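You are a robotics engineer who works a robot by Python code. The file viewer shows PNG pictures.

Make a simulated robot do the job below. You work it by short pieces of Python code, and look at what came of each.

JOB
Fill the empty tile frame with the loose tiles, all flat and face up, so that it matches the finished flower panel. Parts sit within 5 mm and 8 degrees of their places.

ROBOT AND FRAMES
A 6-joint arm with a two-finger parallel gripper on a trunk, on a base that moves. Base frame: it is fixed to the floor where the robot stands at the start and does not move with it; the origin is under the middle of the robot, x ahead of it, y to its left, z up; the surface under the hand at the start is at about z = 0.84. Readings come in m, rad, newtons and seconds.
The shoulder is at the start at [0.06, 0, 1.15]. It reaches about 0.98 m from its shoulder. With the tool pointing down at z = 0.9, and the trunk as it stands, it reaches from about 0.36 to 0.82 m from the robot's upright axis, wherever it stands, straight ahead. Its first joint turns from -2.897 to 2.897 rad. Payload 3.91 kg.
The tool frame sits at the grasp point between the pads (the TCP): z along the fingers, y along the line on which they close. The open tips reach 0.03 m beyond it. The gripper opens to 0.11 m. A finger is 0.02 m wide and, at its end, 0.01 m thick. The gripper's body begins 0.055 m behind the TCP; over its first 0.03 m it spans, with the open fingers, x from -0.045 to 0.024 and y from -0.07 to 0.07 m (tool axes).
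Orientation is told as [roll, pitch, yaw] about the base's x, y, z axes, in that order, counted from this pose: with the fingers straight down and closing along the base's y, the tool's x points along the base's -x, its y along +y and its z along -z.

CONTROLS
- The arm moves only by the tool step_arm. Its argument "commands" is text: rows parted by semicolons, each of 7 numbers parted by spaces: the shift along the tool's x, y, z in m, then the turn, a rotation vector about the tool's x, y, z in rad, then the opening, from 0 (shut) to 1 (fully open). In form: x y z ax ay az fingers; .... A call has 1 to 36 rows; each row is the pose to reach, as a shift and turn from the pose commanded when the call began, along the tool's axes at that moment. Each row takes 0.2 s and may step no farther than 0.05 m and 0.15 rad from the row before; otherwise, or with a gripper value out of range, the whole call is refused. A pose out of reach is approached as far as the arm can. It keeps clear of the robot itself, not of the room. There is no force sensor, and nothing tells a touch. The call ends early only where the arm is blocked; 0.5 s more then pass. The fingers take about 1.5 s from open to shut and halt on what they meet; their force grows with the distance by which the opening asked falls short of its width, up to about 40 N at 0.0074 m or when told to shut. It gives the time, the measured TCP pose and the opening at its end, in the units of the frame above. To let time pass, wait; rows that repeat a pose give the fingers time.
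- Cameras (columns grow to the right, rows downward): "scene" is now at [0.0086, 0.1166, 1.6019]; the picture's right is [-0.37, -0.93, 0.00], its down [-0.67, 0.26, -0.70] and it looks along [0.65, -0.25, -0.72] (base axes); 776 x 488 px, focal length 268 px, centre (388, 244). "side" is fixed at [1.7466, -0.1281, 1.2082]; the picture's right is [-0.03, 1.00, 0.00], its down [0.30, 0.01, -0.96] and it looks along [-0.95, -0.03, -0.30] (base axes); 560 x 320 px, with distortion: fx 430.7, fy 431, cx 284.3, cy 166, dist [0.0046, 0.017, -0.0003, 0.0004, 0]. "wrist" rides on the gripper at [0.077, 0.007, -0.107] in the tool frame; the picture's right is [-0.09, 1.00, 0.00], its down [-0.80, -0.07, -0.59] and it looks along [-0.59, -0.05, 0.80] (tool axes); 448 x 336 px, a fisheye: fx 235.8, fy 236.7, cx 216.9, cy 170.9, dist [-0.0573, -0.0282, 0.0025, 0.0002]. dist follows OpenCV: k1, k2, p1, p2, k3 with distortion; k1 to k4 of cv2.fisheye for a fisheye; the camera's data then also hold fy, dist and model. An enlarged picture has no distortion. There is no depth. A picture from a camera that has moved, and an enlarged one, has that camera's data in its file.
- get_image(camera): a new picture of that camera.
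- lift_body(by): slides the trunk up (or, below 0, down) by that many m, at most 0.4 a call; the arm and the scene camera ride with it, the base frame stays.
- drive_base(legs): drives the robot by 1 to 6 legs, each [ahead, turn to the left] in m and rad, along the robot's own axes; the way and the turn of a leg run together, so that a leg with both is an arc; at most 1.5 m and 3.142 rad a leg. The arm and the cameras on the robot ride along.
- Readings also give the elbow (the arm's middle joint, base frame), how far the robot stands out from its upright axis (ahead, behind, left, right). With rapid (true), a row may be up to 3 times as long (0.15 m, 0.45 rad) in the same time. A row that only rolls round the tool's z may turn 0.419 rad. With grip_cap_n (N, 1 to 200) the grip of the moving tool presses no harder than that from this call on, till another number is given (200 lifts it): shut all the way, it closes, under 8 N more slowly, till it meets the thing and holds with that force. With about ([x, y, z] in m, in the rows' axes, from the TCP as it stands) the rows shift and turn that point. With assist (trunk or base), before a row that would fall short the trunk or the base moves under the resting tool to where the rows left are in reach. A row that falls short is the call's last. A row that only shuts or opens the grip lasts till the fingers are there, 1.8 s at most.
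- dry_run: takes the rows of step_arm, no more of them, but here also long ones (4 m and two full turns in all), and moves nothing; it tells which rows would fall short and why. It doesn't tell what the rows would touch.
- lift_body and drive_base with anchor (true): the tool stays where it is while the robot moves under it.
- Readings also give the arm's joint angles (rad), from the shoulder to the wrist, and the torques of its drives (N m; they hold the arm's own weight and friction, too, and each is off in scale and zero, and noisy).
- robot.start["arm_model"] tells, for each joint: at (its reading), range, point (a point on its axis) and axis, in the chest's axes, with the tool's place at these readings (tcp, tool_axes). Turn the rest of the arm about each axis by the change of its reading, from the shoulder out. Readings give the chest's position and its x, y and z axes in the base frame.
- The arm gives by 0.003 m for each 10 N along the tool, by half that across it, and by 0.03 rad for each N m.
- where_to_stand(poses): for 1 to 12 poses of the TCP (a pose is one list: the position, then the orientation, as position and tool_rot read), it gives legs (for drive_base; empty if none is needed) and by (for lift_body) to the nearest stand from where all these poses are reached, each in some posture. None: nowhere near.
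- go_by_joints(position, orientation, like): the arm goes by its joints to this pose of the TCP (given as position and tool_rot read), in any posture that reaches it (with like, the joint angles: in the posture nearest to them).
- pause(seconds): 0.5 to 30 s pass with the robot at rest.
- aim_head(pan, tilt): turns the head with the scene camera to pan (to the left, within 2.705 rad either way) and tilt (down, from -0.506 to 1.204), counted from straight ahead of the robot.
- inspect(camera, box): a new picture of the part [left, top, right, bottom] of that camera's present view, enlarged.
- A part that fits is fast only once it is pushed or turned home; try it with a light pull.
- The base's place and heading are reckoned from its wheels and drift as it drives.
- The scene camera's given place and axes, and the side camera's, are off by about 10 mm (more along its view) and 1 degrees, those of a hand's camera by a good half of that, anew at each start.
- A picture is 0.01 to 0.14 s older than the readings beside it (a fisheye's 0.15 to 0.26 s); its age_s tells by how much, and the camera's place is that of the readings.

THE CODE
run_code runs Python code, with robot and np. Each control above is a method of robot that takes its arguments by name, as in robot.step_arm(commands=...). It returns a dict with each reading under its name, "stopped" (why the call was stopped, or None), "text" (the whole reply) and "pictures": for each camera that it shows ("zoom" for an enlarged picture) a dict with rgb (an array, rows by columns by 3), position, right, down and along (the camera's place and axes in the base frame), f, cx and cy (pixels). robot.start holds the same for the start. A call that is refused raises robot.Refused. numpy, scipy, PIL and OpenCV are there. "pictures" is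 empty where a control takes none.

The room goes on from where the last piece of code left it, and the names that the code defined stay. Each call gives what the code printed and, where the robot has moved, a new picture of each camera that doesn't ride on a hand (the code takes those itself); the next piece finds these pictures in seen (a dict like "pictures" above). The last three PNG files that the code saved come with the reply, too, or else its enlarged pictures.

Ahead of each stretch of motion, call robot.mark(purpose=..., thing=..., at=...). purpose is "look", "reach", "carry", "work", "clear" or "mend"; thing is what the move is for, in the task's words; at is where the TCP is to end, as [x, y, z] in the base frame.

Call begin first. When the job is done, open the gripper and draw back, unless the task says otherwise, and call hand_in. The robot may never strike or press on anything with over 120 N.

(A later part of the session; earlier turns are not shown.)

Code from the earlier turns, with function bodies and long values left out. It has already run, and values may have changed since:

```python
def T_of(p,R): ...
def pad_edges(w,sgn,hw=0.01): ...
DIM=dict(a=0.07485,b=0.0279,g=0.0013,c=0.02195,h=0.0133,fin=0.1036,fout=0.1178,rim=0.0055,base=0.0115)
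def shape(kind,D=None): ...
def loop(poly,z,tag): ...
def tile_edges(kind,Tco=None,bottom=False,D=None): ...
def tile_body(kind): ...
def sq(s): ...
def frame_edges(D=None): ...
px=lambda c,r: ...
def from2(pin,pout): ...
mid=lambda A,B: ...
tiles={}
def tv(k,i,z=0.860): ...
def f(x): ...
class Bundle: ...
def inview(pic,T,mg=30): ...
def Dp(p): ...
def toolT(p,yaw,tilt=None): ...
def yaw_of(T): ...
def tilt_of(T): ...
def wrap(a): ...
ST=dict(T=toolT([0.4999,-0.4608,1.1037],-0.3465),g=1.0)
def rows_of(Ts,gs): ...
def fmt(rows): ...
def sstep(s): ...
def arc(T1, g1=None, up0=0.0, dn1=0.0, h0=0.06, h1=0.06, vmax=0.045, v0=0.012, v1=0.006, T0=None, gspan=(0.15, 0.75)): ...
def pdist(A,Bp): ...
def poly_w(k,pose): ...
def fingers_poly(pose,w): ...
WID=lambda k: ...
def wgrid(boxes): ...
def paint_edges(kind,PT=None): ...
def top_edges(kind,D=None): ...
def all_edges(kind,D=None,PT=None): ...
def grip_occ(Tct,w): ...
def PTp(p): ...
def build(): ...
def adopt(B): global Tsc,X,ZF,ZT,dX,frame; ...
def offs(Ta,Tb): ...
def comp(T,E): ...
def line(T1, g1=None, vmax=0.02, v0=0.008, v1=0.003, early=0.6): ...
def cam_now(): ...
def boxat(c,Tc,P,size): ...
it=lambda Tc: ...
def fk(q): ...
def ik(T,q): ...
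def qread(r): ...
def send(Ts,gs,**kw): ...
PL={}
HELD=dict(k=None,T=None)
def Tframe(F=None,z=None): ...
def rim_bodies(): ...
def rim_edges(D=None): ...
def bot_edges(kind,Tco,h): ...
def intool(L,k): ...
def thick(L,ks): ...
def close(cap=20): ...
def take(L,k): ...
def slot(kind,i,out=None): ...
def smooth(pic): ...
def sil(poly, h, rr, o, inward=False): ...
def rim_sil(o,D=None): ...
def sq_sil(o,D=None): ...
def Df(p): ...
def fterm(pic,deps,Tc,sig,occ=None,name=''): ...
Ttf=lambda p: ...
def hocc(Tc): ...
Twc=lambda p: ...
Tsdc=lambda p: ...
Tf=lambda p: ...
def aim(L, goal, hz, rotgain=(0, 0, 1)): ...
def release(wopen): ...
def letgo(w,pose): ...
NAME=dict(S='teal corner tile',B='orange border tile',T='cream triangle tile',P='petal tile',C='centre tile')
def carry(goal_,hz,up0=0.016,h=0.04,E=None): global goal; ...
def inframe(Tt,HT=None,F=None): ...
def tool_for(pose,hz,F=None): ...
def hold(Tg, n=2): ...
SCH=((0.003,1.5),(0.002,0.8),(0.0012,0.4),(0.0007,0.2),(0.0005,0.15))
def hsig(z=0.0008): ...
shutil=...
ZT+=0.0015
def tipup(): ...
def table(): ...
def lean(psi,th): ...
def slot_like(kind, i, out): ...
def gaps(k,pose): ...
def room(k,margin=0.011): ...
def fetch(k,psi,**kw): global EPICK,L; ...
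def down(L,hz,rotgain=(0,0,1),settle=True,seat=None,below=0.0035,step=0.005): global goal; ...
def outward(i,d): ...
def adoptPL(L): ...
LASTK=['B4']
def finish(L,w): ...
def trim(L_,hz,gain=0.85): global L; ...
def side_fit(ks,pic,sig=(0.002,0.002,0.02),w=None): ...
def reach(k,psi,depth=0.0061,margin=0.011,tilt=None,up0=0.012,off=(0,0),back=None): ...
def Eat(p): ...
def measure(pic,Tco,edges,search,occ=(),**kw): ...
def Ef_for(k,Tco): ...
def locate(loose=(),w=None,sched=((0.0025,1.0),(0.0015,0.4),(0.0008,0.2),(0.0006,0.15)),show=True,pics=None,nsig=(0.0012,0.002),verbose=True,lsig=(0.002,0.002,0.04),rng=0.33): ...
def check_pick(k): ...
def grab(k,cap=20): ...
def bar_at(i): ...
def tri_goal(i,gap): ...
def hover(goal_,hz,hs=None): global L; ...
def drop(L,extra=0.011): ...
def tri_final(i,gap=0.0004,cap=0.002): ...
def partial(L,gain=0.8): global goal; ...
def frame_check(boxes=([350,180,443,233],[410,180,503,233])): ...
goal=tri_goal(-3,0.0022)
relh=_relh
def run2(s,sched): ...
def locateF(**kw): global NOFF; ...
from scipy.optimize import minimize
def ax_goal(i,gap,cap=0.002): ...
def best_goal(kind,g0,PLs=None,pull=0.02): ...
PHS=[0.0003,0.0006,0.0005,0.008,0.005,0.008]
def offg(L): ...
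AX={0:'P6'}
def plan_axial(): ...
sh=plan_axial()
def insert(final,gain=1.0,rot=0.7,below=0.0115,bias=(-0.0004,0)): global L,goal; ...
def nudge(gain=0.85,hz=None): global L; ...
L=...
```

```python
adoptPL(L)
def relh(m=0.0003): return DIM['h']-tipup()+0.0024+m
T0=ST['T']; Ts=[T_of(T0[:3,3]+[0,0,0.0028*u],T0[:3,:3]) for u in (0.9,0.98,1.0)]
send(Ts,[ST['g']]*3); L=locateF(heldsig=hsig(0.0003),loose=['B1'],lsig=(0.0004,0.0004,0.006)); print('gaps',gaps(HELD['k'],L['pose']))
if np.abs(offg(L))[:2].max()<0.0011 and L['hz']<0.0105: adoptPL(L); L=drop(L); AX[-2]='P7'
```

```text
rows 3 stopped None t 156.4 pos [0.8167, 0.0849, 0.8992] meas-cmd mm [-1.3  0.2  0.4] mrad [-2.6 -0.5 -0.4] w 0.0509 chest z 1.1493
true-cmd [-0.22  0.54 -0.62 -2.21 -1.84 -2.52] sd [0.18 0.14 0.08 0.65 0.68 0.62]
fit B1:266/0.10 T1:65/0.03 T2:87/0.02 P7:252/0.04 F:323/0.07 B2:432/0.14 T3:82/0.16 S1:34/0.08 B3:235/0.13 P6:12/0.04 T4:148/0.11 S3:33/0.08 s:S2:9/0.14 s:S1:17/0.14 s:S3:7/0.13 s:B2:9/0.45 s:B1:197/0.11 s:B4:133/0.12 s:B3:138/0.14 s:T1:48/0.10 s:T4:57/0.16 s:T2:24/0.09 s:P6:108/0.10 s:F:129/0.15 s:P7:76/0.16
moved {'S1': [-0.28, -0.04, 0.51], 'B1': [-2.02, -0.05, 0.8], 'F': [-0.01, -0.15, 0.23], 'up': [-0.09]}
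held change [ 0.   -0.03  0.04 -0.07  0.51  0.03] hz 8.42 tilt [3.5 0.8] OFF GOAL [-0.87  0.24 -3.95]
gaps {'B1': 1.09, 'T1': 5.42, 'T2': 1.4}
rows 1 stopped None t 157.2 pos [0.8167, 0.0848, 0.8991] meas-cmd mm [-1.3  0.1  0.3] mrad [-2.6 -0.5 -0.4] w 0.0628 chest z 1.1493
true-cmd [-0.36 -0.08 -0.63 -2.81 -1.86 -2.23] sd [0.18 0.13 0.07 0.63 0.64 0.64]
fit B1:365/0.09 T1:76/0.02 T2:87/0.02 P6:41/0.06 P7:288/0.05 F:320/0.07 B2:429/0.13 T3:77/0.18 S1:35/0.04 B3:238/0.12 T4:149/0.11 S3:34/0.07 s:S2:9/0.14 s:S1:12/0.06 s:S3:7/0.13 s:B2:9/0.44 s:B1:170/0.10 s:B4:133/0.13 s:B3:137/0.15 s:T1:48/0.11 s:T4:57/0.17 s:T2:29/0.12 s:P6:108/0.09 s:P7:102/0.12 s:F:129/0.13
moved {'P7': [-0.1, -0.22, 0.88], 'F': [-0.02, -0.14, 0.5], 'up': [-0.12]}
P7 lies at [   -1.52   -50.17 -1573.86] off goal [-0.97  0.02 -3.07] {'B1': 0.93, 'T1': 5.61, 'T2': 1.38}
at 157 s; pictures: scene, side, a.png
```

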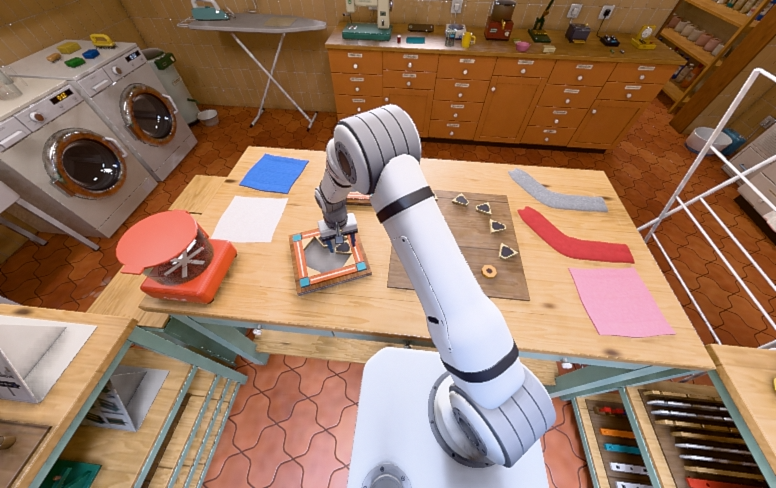

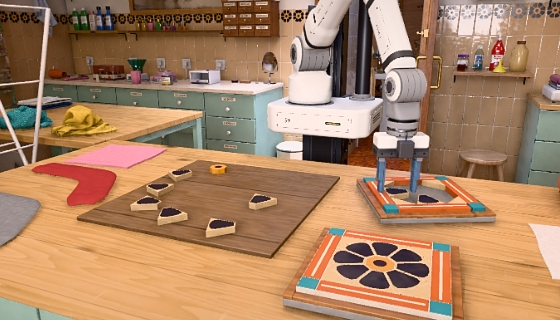

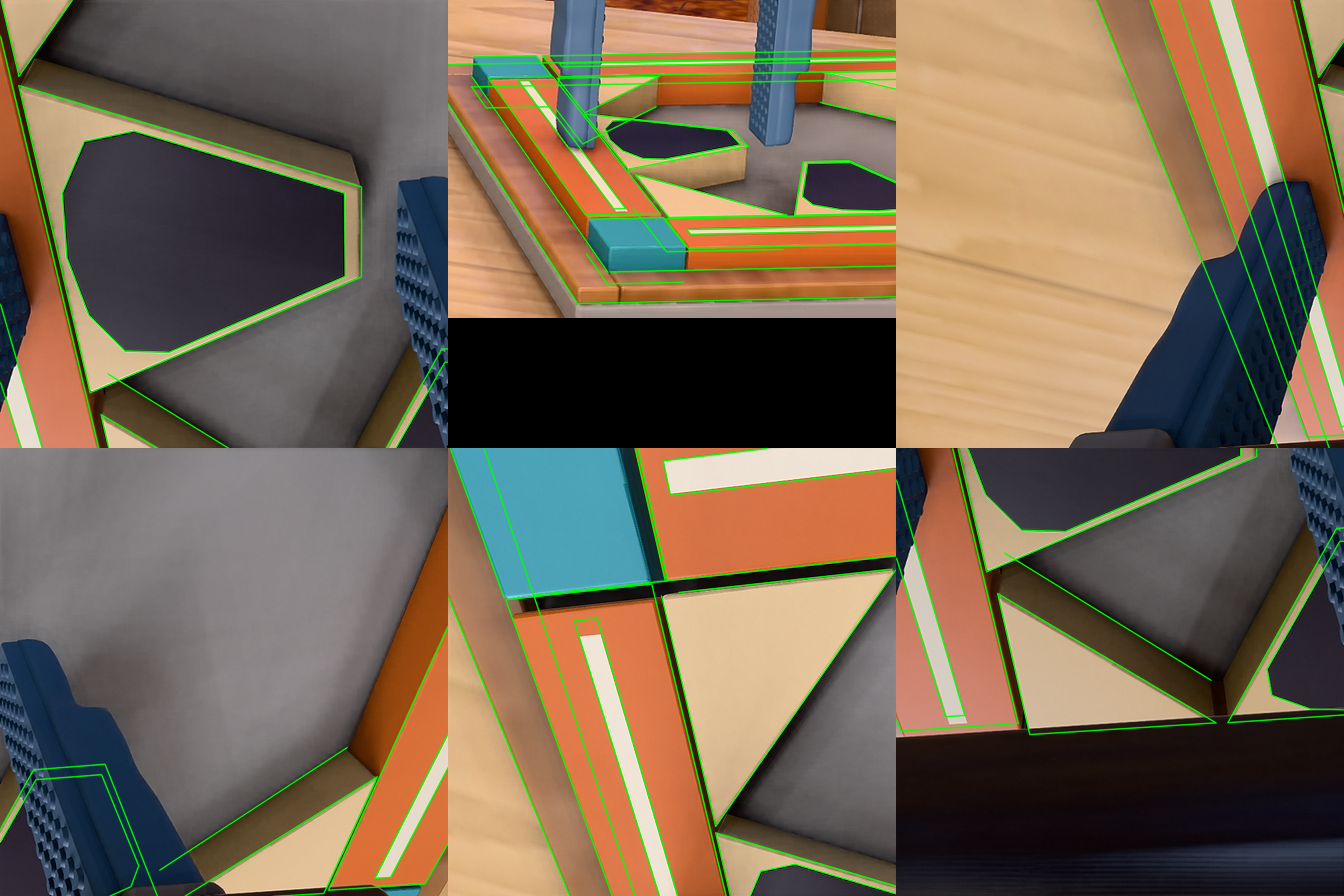

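```python
_Ef=Ef_for
def Ef_for(k,Tco):
    if k[0]=='B': return [(a_,b_,('top',(0.8,0.5,0.3),1,0.0008)) for a_,b_,_ in top_edges('B')]+paint_edges('B')
    return _Ef(k,Tco)
PL['B1'][0]=0.0004
Lr=locateF(reuse=L,loose=['B1','P7'],lsig=(0.0006,0.0006,0.006),show=False); adoptPL(Lr); print(PL['B1']*1000,PL['P7']*1000)
sh=plan_axial()
if fetch('P4',tiles['P4'][2]-np.pi/2,depth=0.005):
    hover(ax_goal(2,0.0022)+sh[2],0.0168,hs=PHS)
```

```text
true-cmd [-0.38 -0.13 -0.66 -2.17 -2.16 -2.66] sd [0.18 0.13 0.07 0.64 0.66 0.64]
fit B1:378/0.12 T1:76/0.02 T2:87/0.02 P6:42/0.06 P7:288/0.05 F:320/0.06 B2:429/0.10 T3:77/0.19 S1:54/0.17 B3:238/0.11 T4:149/0.11 S3:34/0.09 s:S2:9/0.15 s:S1:11/0.09 s:S3:7/0.12 s:B2:9/0.33 s:B1:171/0.10 s:B4:121/0.17 s:B3:115/0.17 s:T1:48/0.11 s:T4:57/0.17 s:T2:29/0.12 s:P6:108/0.09 s:P7:102/0.12 s:F:128/0.06
moved {'B1': [-0.56, -0.03, -0.56], 'P7': [-0.06, -0.06, -0.58], 'F': [0.02, -0.1, 0.51], 'up': [-0.15]}
[   -0.157    -90.3359 -1573.0196] [   -1.5712   -50.2329 -1574.4381]
side shifts {2: np.float64(-0.62), 4: np.float64(-1.41)} diagonal play [2.26 2.17 2.05 2.41]
room [(49.5, 'P3'), (49.5, 'P3')]
rows 17 stopped None t 161.1 pos [0.7827, -0.4728, 0.8855] meas-cmd mm [-0.2  0.9 -0.9] mrad [0.8 4.6 3.6] w 0.0628 chest z 1.1494
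before closing: tile in tool [-1.3 -0.7 25.5] n 274 med 0.05 moved [ 0.9 -0.3 -3.1]
rows 1 stopped None t 162.0 pos [0.7823, -0.4733, 0.8848] meas-cmd mm [-0.6  0.4 -1.6] mrad [-3.3 -3.4 -4.4] w 0.0512 chest z 1.1494
true-cmd [ 1.11 -0.68 -1.78 -1.38 -1.53 -4.11] sd [1.11 1.11 0.14 1.81 1.79 2.  ]
fit P4:244/0.06 moved {'P4': [0.07, -0.75, -2.31]}
in tool [-0.67 -0.69 24.24] yaw in tool 1.5700
yaw -0.37 -> 0.08
rows 22 stopped None t 166.6 pos [0.8097, 0.1851, 0.9082] meas-cmd mm [-1.6  0.7  0.3] mrad [-2.9 -1.9 -0.4] w 0.0512 chest z 1.1493
true-cmd [ 0.31  0.01 -0.36 -1.96 -0.07 -2.14] sd [0.18 0.14 0.09 0.62 0.58 0.68]
fit B2:237/0.15 T3:73/0.05 P6:47/0.05 P4:258/0.04 B1:562/0.09 T1:80/0.08 T2:158/0.02 P7:350/0.06 F:288/0.02 B3:311/0.15 T4:83/0.07 S3:16/0.17 S1:34/0.35 s:S4:18/0.14 s:S3:18/0.06 s:B2:109/0.06 s:B4:194/0.17 s:B3:101/0.17 s:T1:31/0.12 s:T3:48/0.16 s:T4:12/0.15 s:P6:113/0.08 s:P7:52/0.06 s:F:123/0.08 s:P4:81/0.11
moved {'S3': [0.27, -0.03, 0.12], 'T3': [0.21, -0.05, 1.06], 'P7': [-0.08, -0.06, 1.09], 'F': [0.04, -0.06, 0.78], 'up': [-0.1]}
held change [ 0.5  -0.15 -0.38 -4.25 -1.98 -1.41] hz 16.67 tilt [-2. -5.] OFF GOAL [-0.    0.68 -3.33]
gaps now {'B2': 1.57, 'T3': 3.36, 'T4': 4.4} at goal {'B2': 2.18, 'T3': 3.83, 'T4': 4.78} tipup 7.9
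at 167 s; pictures: scene, side, b.png, a.png
```

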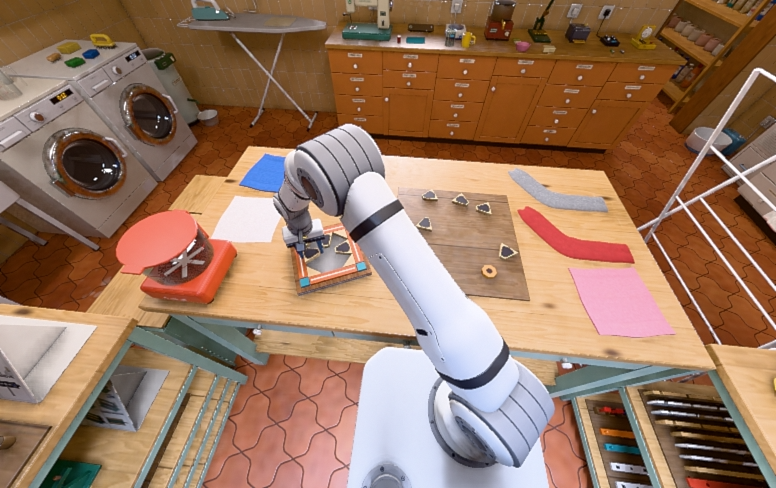

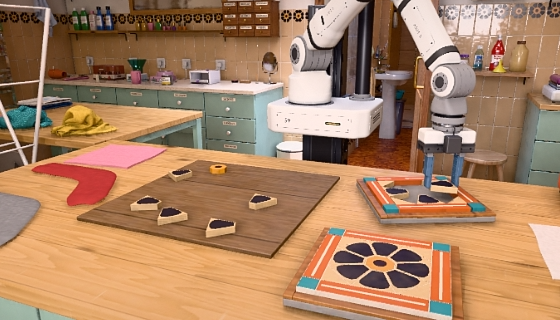

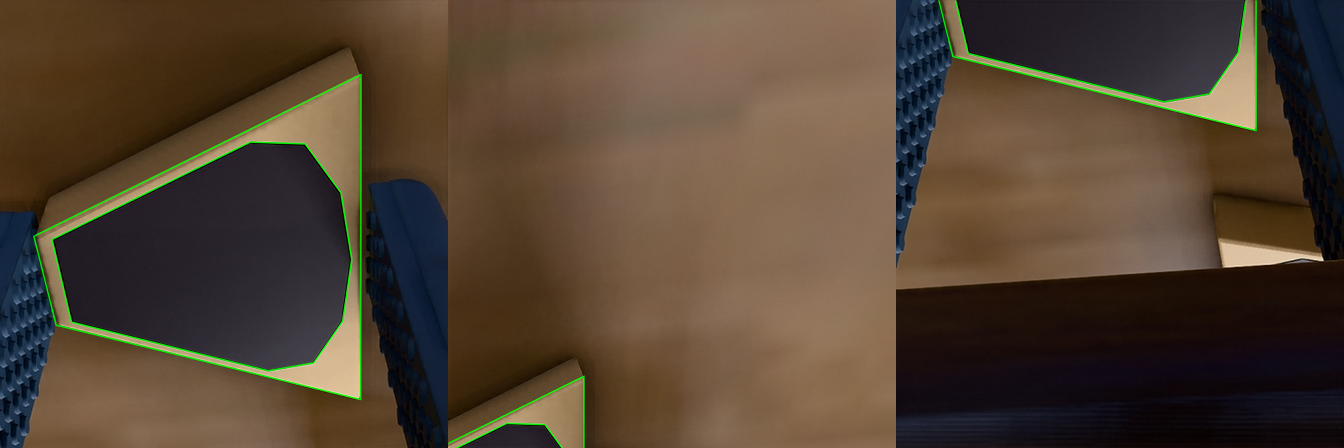

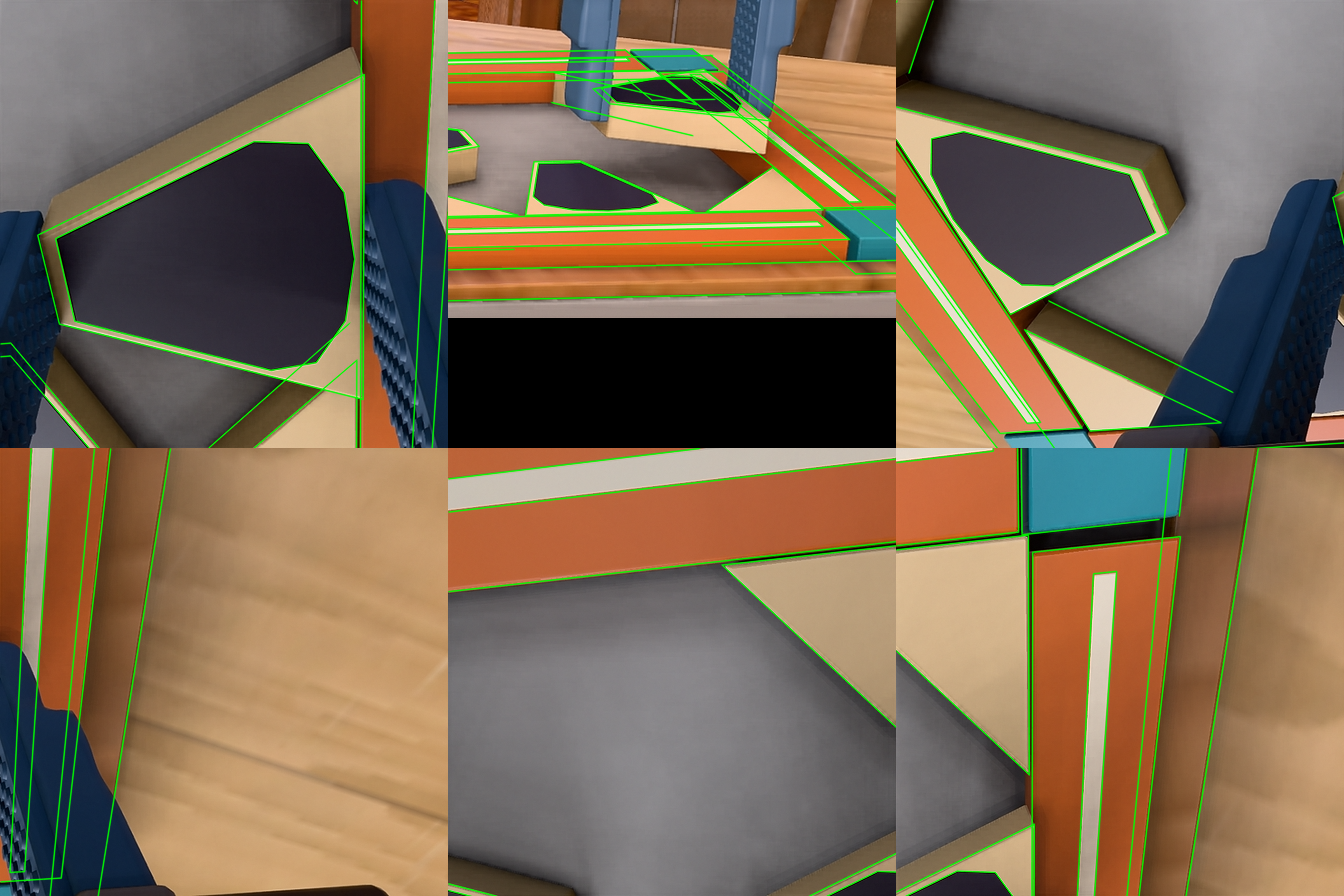

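```python
def insert(final,gain=0.9,rot=0.7,below=0.012,bias=(0,0)):
    global L,goal
    d=partial(L,gain); down(L,relh(0.0003),(0,0,rot),seat=(final[:2]+d[:2]+bias-goal[:2]),below=below,step=0.0035); goal=final
    L=locateF(heldsig=hsig(0.0004),loose=[k for k in PL if pdist(poly_w(k[0],PL[k]),poly_w(HELD['k'][0],final))<0.0012],lsig=(0.0004,0.0004,0.006)); print('gaps',gaps(HELD['k'],L['pose']))
    return L['hz']<0.0105 and np.abs(L['tilt']).max()<0.04
def drop(L,extra=0.011):
    k=HELD['k']; robot.mark(purpose='clear',thing=NAME[k[0]],at=ST['r']['position'])
    letgo(WID(k[0])+extra,L['pose']); LASTK[:]=[k]
    L2=locateF(loose=[k],sched=SCH,lsig=(0.001,0.001,0.03)); B=L2['B']
    res=np.concatenate([np.abs(B.tres(t,B.p)) for t in B.terms if t['name'] in (k,'s:'+k) and t['m'] is not None] or [np.array([9.])])
    if np.median(res)<0.2 and len(res)>100: PL[k]=B.p[k].copy()
    else: print('fit of the set tile is poor',len(res),np.median(res))
    print(k,'lies at',(PL[k]*1000).round(2),'off goal',(np.r_[(PL[k]-goal)[:2],wrap(PL[k][2]-goal[2])]*1000).round(2),{o:d for o,d in gaps(k,PL[k]).items() if o!=k}); return L2
if insert(ax_goal(2,0.0003)+sh[2]) and np.abs(offg(L))[:2].max()<0.0011: adoptPL(L); L=drop(L); AX[2]='P4'
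```

```text
rows 6 stopped None t 167.9 pos [0.8105, 0.1854, 0.8991] meas-cmd mm [-0.7 -0.2 -0.2] mrad [-3.1  0.1 -2.7] w 0.0512 chest z 1.1494
true-cmd [ 0.42 -0.58 -0.73 -1.77 -0.69 -4.31] sd [0.18 0.14 0.08 0.56 0.59 0.65]
fit B2:290/0.17 T3:72/0.07 T4:85/0.05 P4:258/0.04 B1:492/0.09 T1:77/0.09 P7:338/0.05 F:319/0.04 B3:300/0.17 S3:43/0.10 P6:24/0.03 T2:152/0.03 S1:22/0.37 s:S4:18/0.12 s:S3:18/0.06 s:B2:137/0.09 s:B4:195/0.18 s:B3:101/0.18 s:T1:33/0.09 s:T3:48/0.13 s:T4:23/0.07 s:P6:113/0.07 s:P7:55/0.07 s:F:123/0.08 s:P4:84/0.06
moved {'B2': [0.12, -0.05, 0.73], 'F': [0.03, -0.05, 0.64], 'up': [-0.12]}
held change [ 0.03 -0.06 -0.1  -1.4  -0.72  0.55] hz 7.62 tilt [-1.2 -7. ] OFF GOAL [ 0.14 -0.5  -2.47]
gaps {'B2': 0.88, 'T3': 3.44, 'T4': 4.76}
rows 1 stopped None t 168.7 pos [0.8114, 0.1851, 0.8992] meas-cmd mm [ 0.2 -0.5 -0.1] mrad [-1.1  0.3 -2.7] w 0.0631 chest z 1.1494
true-cmd [ 0.91  0.39 -0.96  0.08  0.17 -3.99] sd [0.18 0.14 0.08 0.53 0.57 0.65]
fit B2:376/0.13 T3:88/0.09 T4:84/0.05 P6:53/0.02 P4:295/0.06 B1:485/0.09 T1:73/0.08 P7:335/0.05 F:303/0.04 B3:291/0.22 S3:42/0.10 T2:151/0.03 S1:20/0.34 s:S4:18/0.08 s:S3:18/0.08 s:B2:167/0.10 s:B4:193/0.18 s:B3:97/0.17 s:T1:33/0.08 s:T3:48/0.12 s:T4:35/0.13 s:P6:113/0.08 s:P7:55/0.07 s:P4:107/0.09 s:F:124/0.12
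moved {'B2': [0.11, 0.29, 3.44], 'P4': [0.11, 0.37, 0.42], 'F': [0.01, -0.02, 0.57], 'up': [-0.14]}
P4 lies at [   0.88   50.11 1568.75] off goal [ 0.25 -0.14 -2.05] {'B2': 0.47, 'T3': 3.53, 'T4': 5.01}
at 169 s; pictures: scene, side, a.png
```

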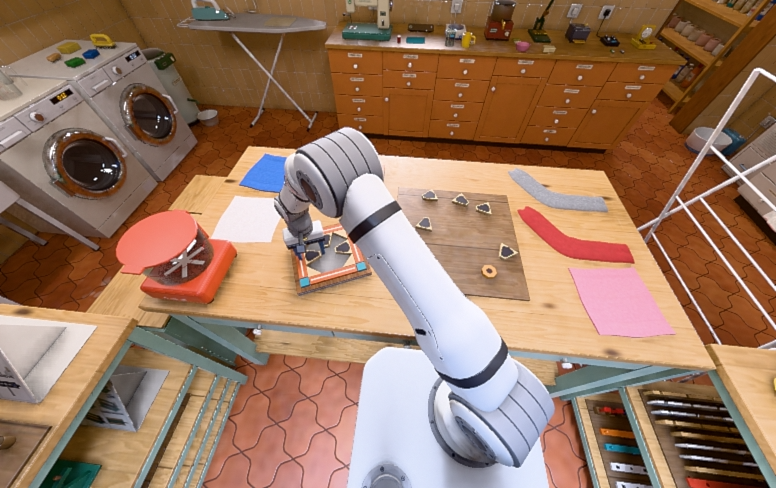

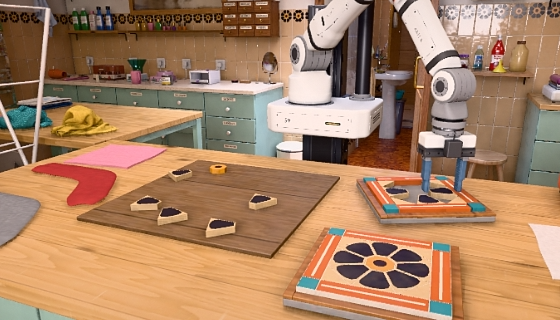

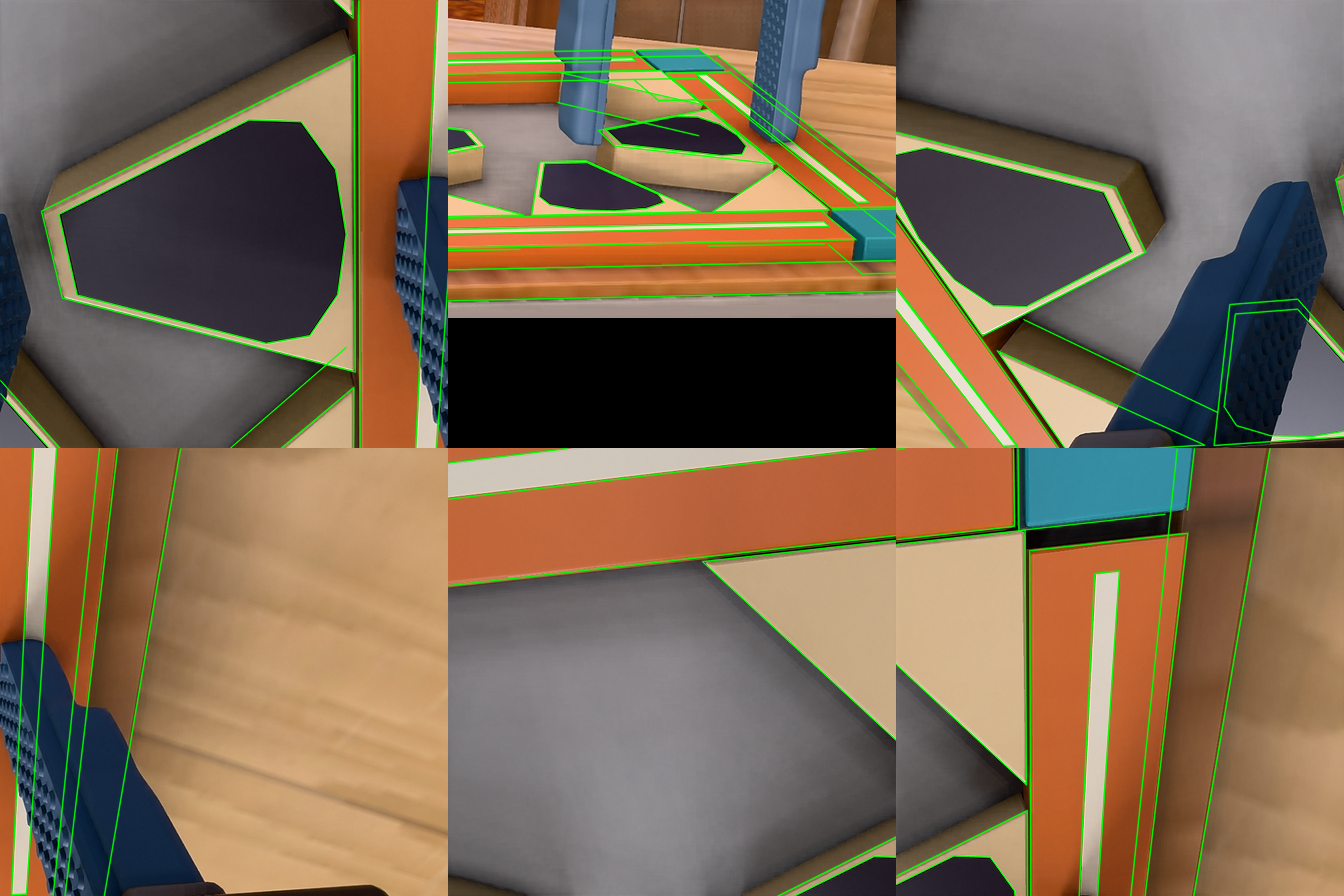

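```python
def relh(m=0.0003): return DIM['h']-tipup()+0.0028+m
PL['B2']=L['B'].p['B2'].copy(); LASTK[:]=['P4','B2']
sh=plan_axial(); print(gaps('P',ax_goal(4,0.0003)+sh[4]), gaps('P',ax_goal(4,0.0024)+0.4*sh[4]))
if fetch('P3',tiles['P3'][2]+np.pi/2,depth=0.0047):
    hover(ax_goal(4,0.0024)+0.4*sh[4],0.0168,hs=PHS)
```

```text
side shifts {4: np.float64(-1.51)} diagonal play [2.18 2.24 2.09 2.39]
{'B3': 0.53, 'T4': 2.37, 'T2': 5.46} {'B3': 2.4, 'T4': 3.77, 'T2': 3.91}
room [(17.5, 'P2'), (81.3, 'P2')]
rows 19 stopped None t 172.8 pos [0.8791, -0.4623, 0.8857] meas-cmd mm [-0.3 -1.1 -1.3] mrad [ 2.4 -0.2  2.8] w 0.0631 chest z 1.1494
before closing: tile in tool [-1.3  0.1 29.9] n 238 med 0.09 moved [ 1.2  0.  -0.2]
NOT CLOSING
at 173 s; pictures: scene, side, a.png
```

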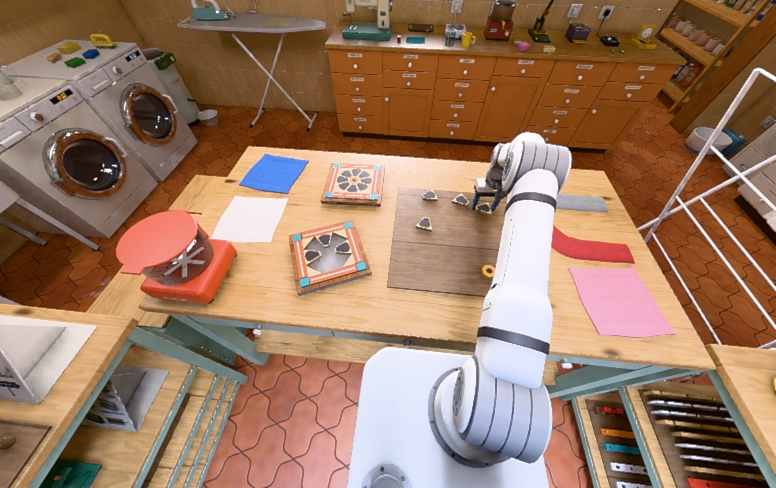

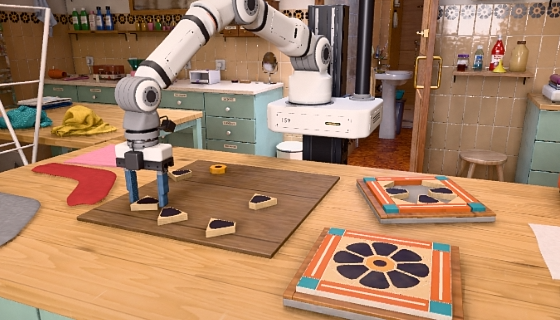

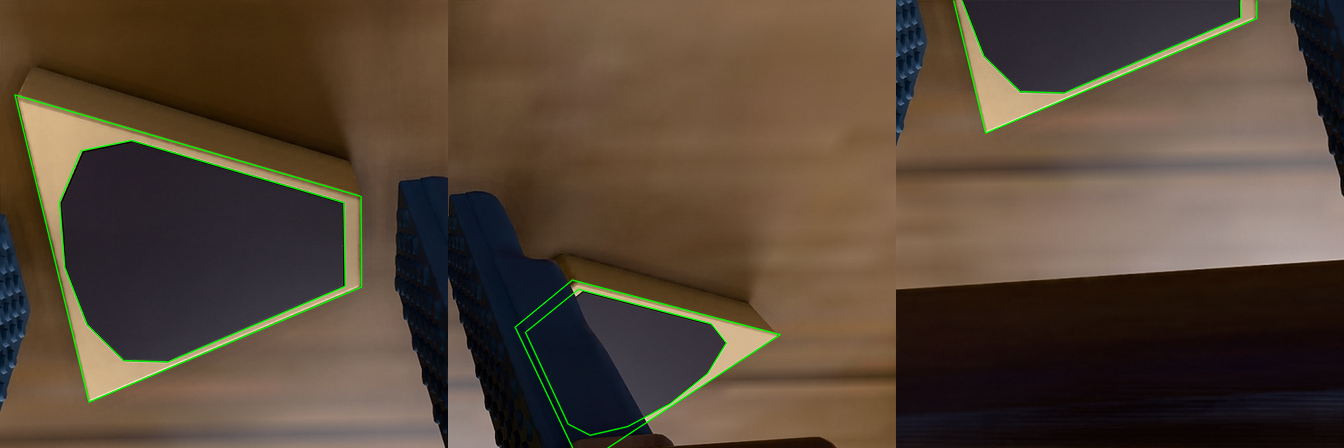

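```python
def check_pick(k):
    L=locate(loose=[k],nsig=(0.002,0.003),verbose=False,sched=((0.003,2.0),(0.002,1.0),(0.0012,0.3),(0.0007,0.2)))
    M=intool(L,k); B=L['B']; res=np.concatenate([np.abs(B.tres(t,B.p)) for t in B.terms if t['name']==k and t['m'] is not None] or [np.array([9.])])
    zr=(ST['r']['position'][2]+L['C'][2,3]-0.1068)/2-ZT
    print('before closing: tile in tool',(M[:3,3]*1000).round(1),'by readings z %.1f'%(zr*1000),'n',len(res),'med %.2f'%np.median(res))
    return abs(M[0,3])<0.004 and abs(M[1,3])<0.004 and 0.021<M[2,3]<0.032 and zr<0.0275 and np.median(res)<0.25 and len(res)>25
L=grab('P3'); shutil.copy('a.png','b.png')
if HELD['T'][2,3]<0.0275: hover(ax_goal(4,0.0024)+0.4*sh[4],0.0168,hs=PHS)
```

```text
rows 1 stopped None t 174.2 pos [0.8793, -0.4624, 0.8853] meas-cmd mm [-0.1 -1.2 -1.7] mrad [3.  1.7 2.8] w 0.0509 chest z 1.1493
true-cmd [ 0.28 -1.16 -1.48  2.29  2.21  0.99] sd [0.32 0.28 0.15 0.76 1.64 1.55]
fit P3:213/0.05 P2:86/0.03 P1:96/0.06 moved {'P3': [0.18, -0.72, 0.87]}
in tool [-1.48 -0.06 25.13] yaw in tool -1.5697
yaw -0.28 -> -1.49
rows 20 stopped None t 178.2 pos [0.7653, 0.1328, 0.9093] meas-cmd mm [-1.5 -0.9  0.5] mrad [-0.3  1.  -4.5] w 0.0509 chest z 1.1494
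true-cmd [-0.57  1.58 -0.08 -1.41  0.12 -5.03] sd [0.14 0.18 0.08 0.6  0.56 0.55]
fit B3:274/0.16 T4:102/0.05 T2:75/0.02 P7:33/0.04 P4:325/0.07 P3:258/0.05 F:278/0.11 B4:511/0.13 T1:90/0.08 T3:160/0.09 P6:324/0.06 S3:57/0.31 B2:318/0.09 S4:31/0.06 s:S2:9/0.11 s:S1:14/0.19 s:S3:18/0.10 s:B2:112/0.09 s:B1:206/0.09 s:B4:164/0.19 s:B3:103/0.16 s:T1:48/0.11 s:T3:31/0.10 s:T4:56/0.28 s:T2:55/0.08 s:P6:113/0.09 s:P7:113/0.09 s:P4:113/0.13 s:F:119/0.07 s:P3:49/0.12
moved {'B2': [0.15, 0.06, -0.69], 'B4': [0.25, -0.22, 0.3], 'B3': [-0.01, -0.2, -1.69], 'T1': [0.24, -0.09, -1.66], 'T4': [0.18, 0.24, -0.23], 'P4': [0.04, 0.09, -0.59], 'F': [0.01, -0.07, 0.37], 'up': [-0.01]}
held change [ 0.01  0.11 -0.13  1.85 -1.4  -1.08] hz 17.10 tilt [0.8 5.3] OFF GOAL [-0.93  1.76 -5.48]
gaps now {'B3': 1.36, 'T4': 1.93} at goal {'B3': 2.41, 'T4': 3.82, 'T2': 3.92} tipup 8.6
at 178 s; pictures: scene, side, b.png, a.png
```

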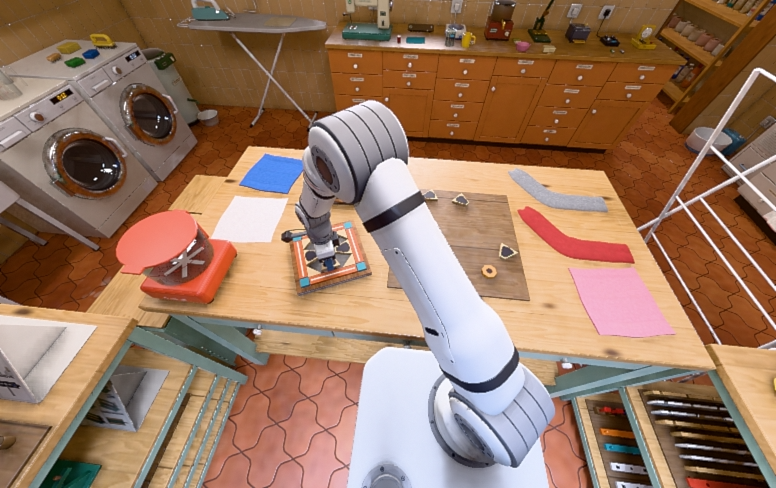

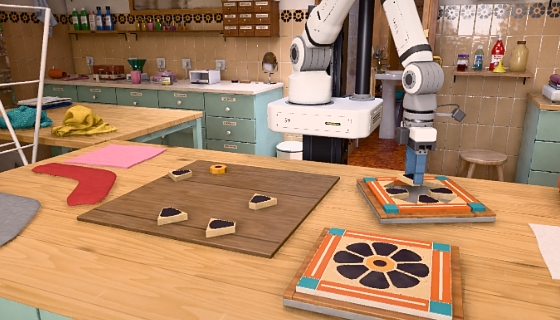

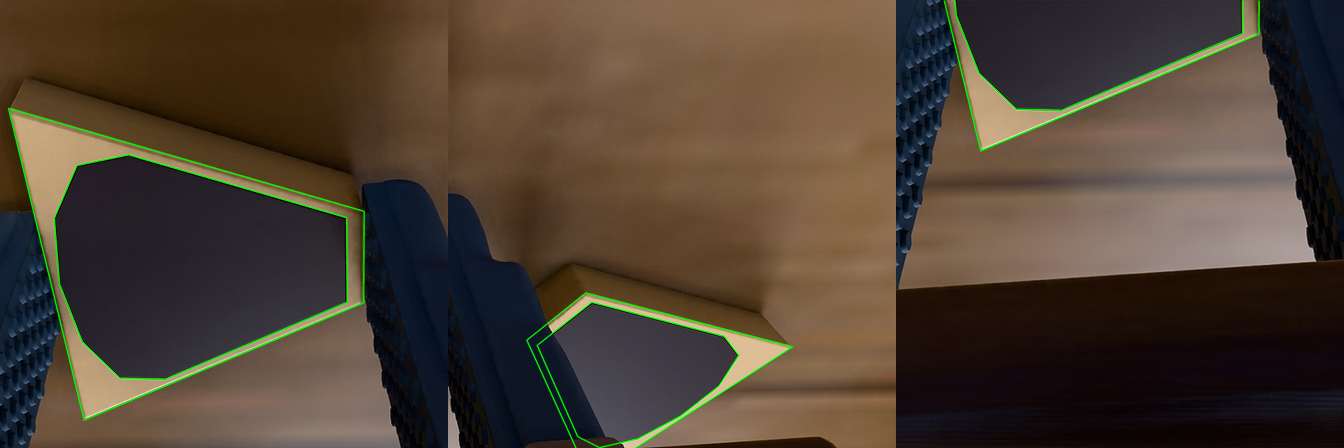

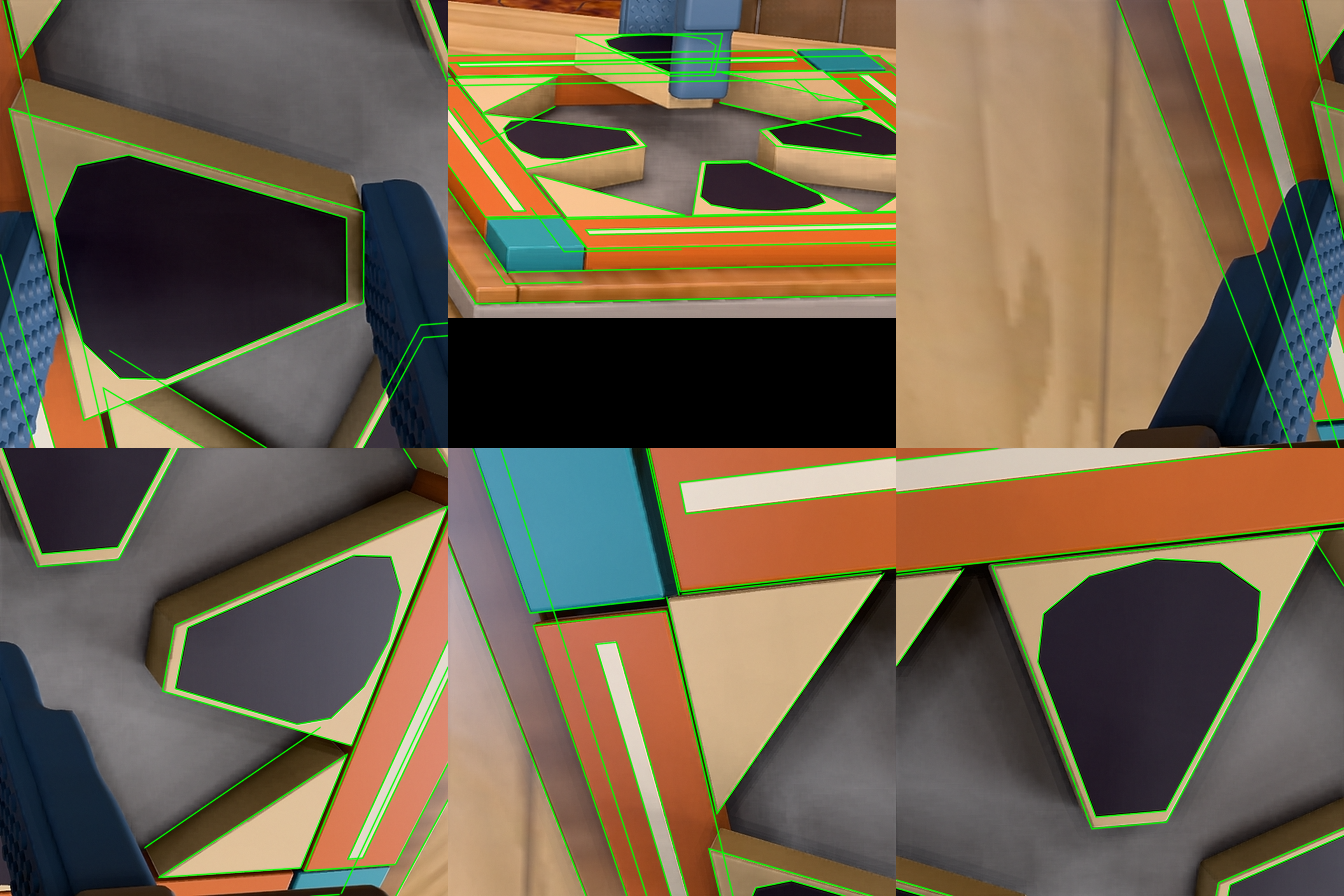

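```python
goal=ax_goal(4,0.0022)+0.85*sh[4]
if insert(ax_goal(4,0.0003)+0.9*sh[4],gain=0.75) and np.abs(offg(L))[:2].max()<0.0011: adoptPL(L); L=drop(L); AX[4]='P3'
```

```text
rows 6 stopped None t 179.6 pos [0.7654, 0.1338, 0.8992] meas-cmd mm [-0.4  0.9 -0.3] mrad [-0.3  1.   0.7] w 0.0509 chest z 1.1493
true-cmd [ 0.93  1.42 -0.34 -1.37 -0.12  0.32] sd [0.14 0.17 0.07 0.56 0.6  0.55]
fit B3:263/0.15 T4:101/0.07 T2:66/0.02 P3:258/0.04 F:248/0.08 B4:426/0.15 T1:77/0.08 P6:301/0.06 P4:325/0.06 S3:57/0.16 B2:298/0.10 P7:16/0.04 T3:153/0.11 S4:33/0.06 s:S2:9/0.11 s:S1:15/0.18 s:S3:18/0.11 s:B2:105/0.08 s:B1:210/0.09 s:B4:163/0.20 s:B3:100/0.16 s:T1:48/0.12 s:T3:28/0.13 s:T4:54/0.31 s:T2:55/0.06 s:P6:113/0.09 s:P7:113/0.08 s:P4:113/0.15 s:F:120/0.08 s:P3:50/0.10
moved {'B3': [0.01, -0.02, -0.44], 'F': [-0.07, -0.06, 0.58], 'up': [-0.07]}
held change [-0.   -0.02  0.04 -0.25 -1.08 -0.6 ] hz 7.69 tilt [1.6 5.1] OFF GOAL [ 1.41 -0.    2.88]
gaps {'B3': 1.86, 'T4': 2.95, 'T2': 4.68}
at 180 s; pictures: scene, side, a.png
```

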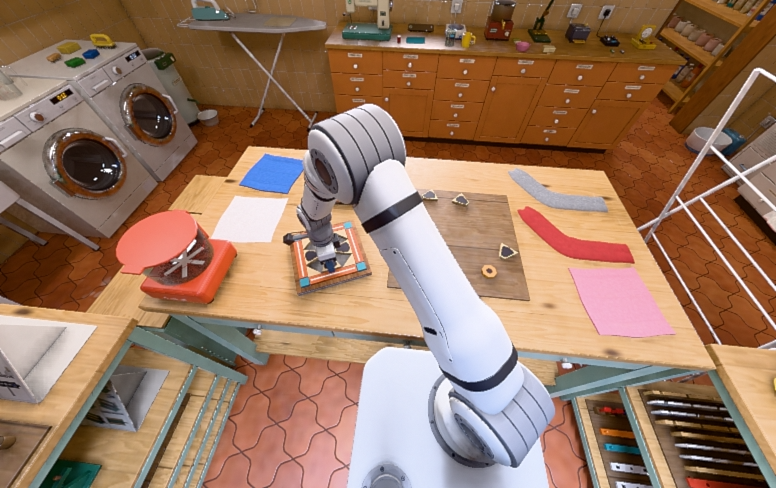

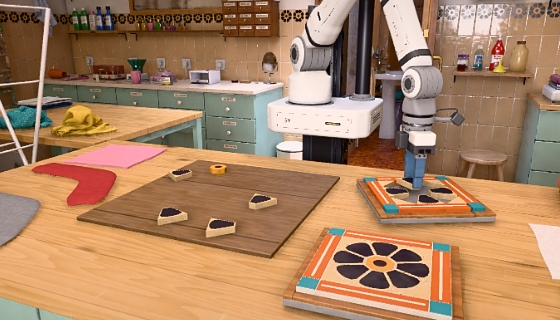

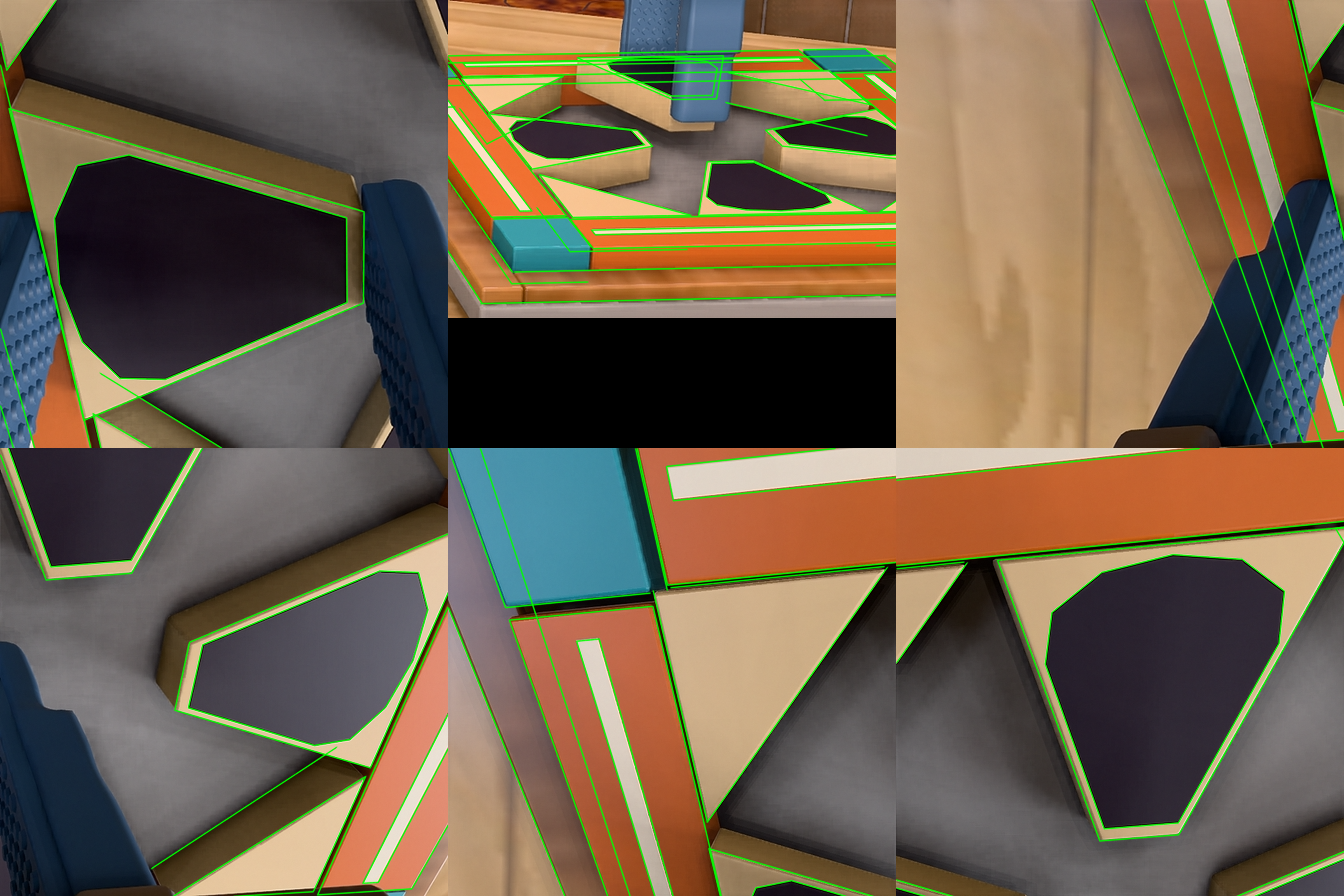

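```python
adoptPL(L); nudge(1.0)
if np.abs(offg(L))[:2].max()<0.0015 and L['hz']<0.0105: adoptPL(L); L=drop(L); AX[4]='P3'
for i in (1,3,-3,-1):
    g=best_goal('P',slot('P',i,0.001)); print(i,((g-slot('P',i,0))*1000).round(1),gaps('P',g))
```

```text
rows 3 stopped None t 180.3 pos [0.7639, 0.1336, 0.9001] meas-cmd mm [-0.5  0.8  0.6] mrad [-0.3  1.   3.6] w 0.0509 chest z 1.1493
true-cmd [ 1.3   0.7  -0.89 -1.62  0.83  2.74] sd [0.14 0.17 0.08 0.56 0.59 0.55]
fit B3:263/0.13 T4:101/0.02 T2:66/0.02 P3:259/0.06 F:248/0.12 B4:416/0.16 T1:80/0.13 P6:302/0.06 P4:329/0.07 S3:58/0.09 B2:286/0.11 P7:14/0.03 T3:150/0.09 S4:34/0.05 s:S2:9/0.04 s:S1:15/0.17 s:S3:18/0.12 s:B2:105/0.11 s:B1:210/0.09 s:B4:165/0.20 s:B3:103/0.13 s:T1:48/0.12 s:T3:28/0.11 s:T4:57/0.26 s:T2:55/0.03 s:P6:113/0.09 s:P7:113/0.08 s:P4:113/0.15 s:F:120/0.11 s:P3:49/0.23
moved {'F': [-0.09, -0.04, 0.41], 'up': [-0.08]}
held change [-0.11 -0.3   0.55 -4.85 -2.02 -1.3 ] hz 7.65 tilt [3.5 0.6] OFF GOAL [ 0.41 -0.49  1.9 ]
gaps {'B3': 0.87, 'T4': 3.26, 'T2': 4.69}
rows 1 stopped None t 181.1 pos [0.7637, 0.1328, 0.9002] meas-cmd mm [-0.7  0.   0.7] mrad [-0.3  1.   3.6] w 0.0632 chest z 1.1493
true-cmd [ 0.87  1.12  0.28 -1.04  0.29  3.32] sd [0.14 0.17 0.07 0.54 0.58 0.55]
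fit B3:383/0.11 T4:102/0.04 T2:82/0.02 P7:47/0.06 P3:305/0.06 F:243/0.07 B4:423/0.15 T1:76/0.08 P6:302/0.06 P4:329/0.06 S3:58/0.09 B2:294/0.10 T3:151/0.11 S4:34/0.06 s:S2:9/0.05 s:S1:15/0.16 s:S3:18/0.13 s:B2:105/0.09 s:B1:210/0.09 s:B4:161/0.21 s:B3:129/0.16 s:T1:48/0.13 s:T3:28/0.11 s:T4:54/0.27 s:T2:55/0.04 s:P6:113/0.08 s:P7:113/0.08 s:P4:113/0.14 s:P3:60/0.19 s:F:120/0.10
moved {'P3': [-0.55, 0.25, -0.37], 'F': [-0.07, -0.06, 0.61], 'up': [-0.09]}
P3 lies at [  -50.57     1.12 -3140.07] off goal [-0.15 -0.24  1.53] {'B3': 0.33, 'T4': 3.1, 'T2': 5.22}
1 [ 1.4  0.2 -2.9] {'B2': 2.84, 'B4': 2.28, 'T3': 2.46, 'P6': 2.29, 'P4': 2.17}
3 [0.3 1.  1.5] {'B2': 2.06, 'B3': 3.27, 'T4': 3.21, 'P4': 2.2, 'P3': 2.01}
-3 [-1.1  0.6 -1.5] {'B1': 3.89, 'B3': 1.95, 'T2': 2.24, 'P7': 1.87, 'P3': 2.03}
-1 [-0.5 -1.   2.9] {'B1': 2.31, 'B4': 4.29, 'T1': 2.61, 'P6': 2.24, 'P7': 2.39}
at 181 s; pictures: scene, side, a.png
```

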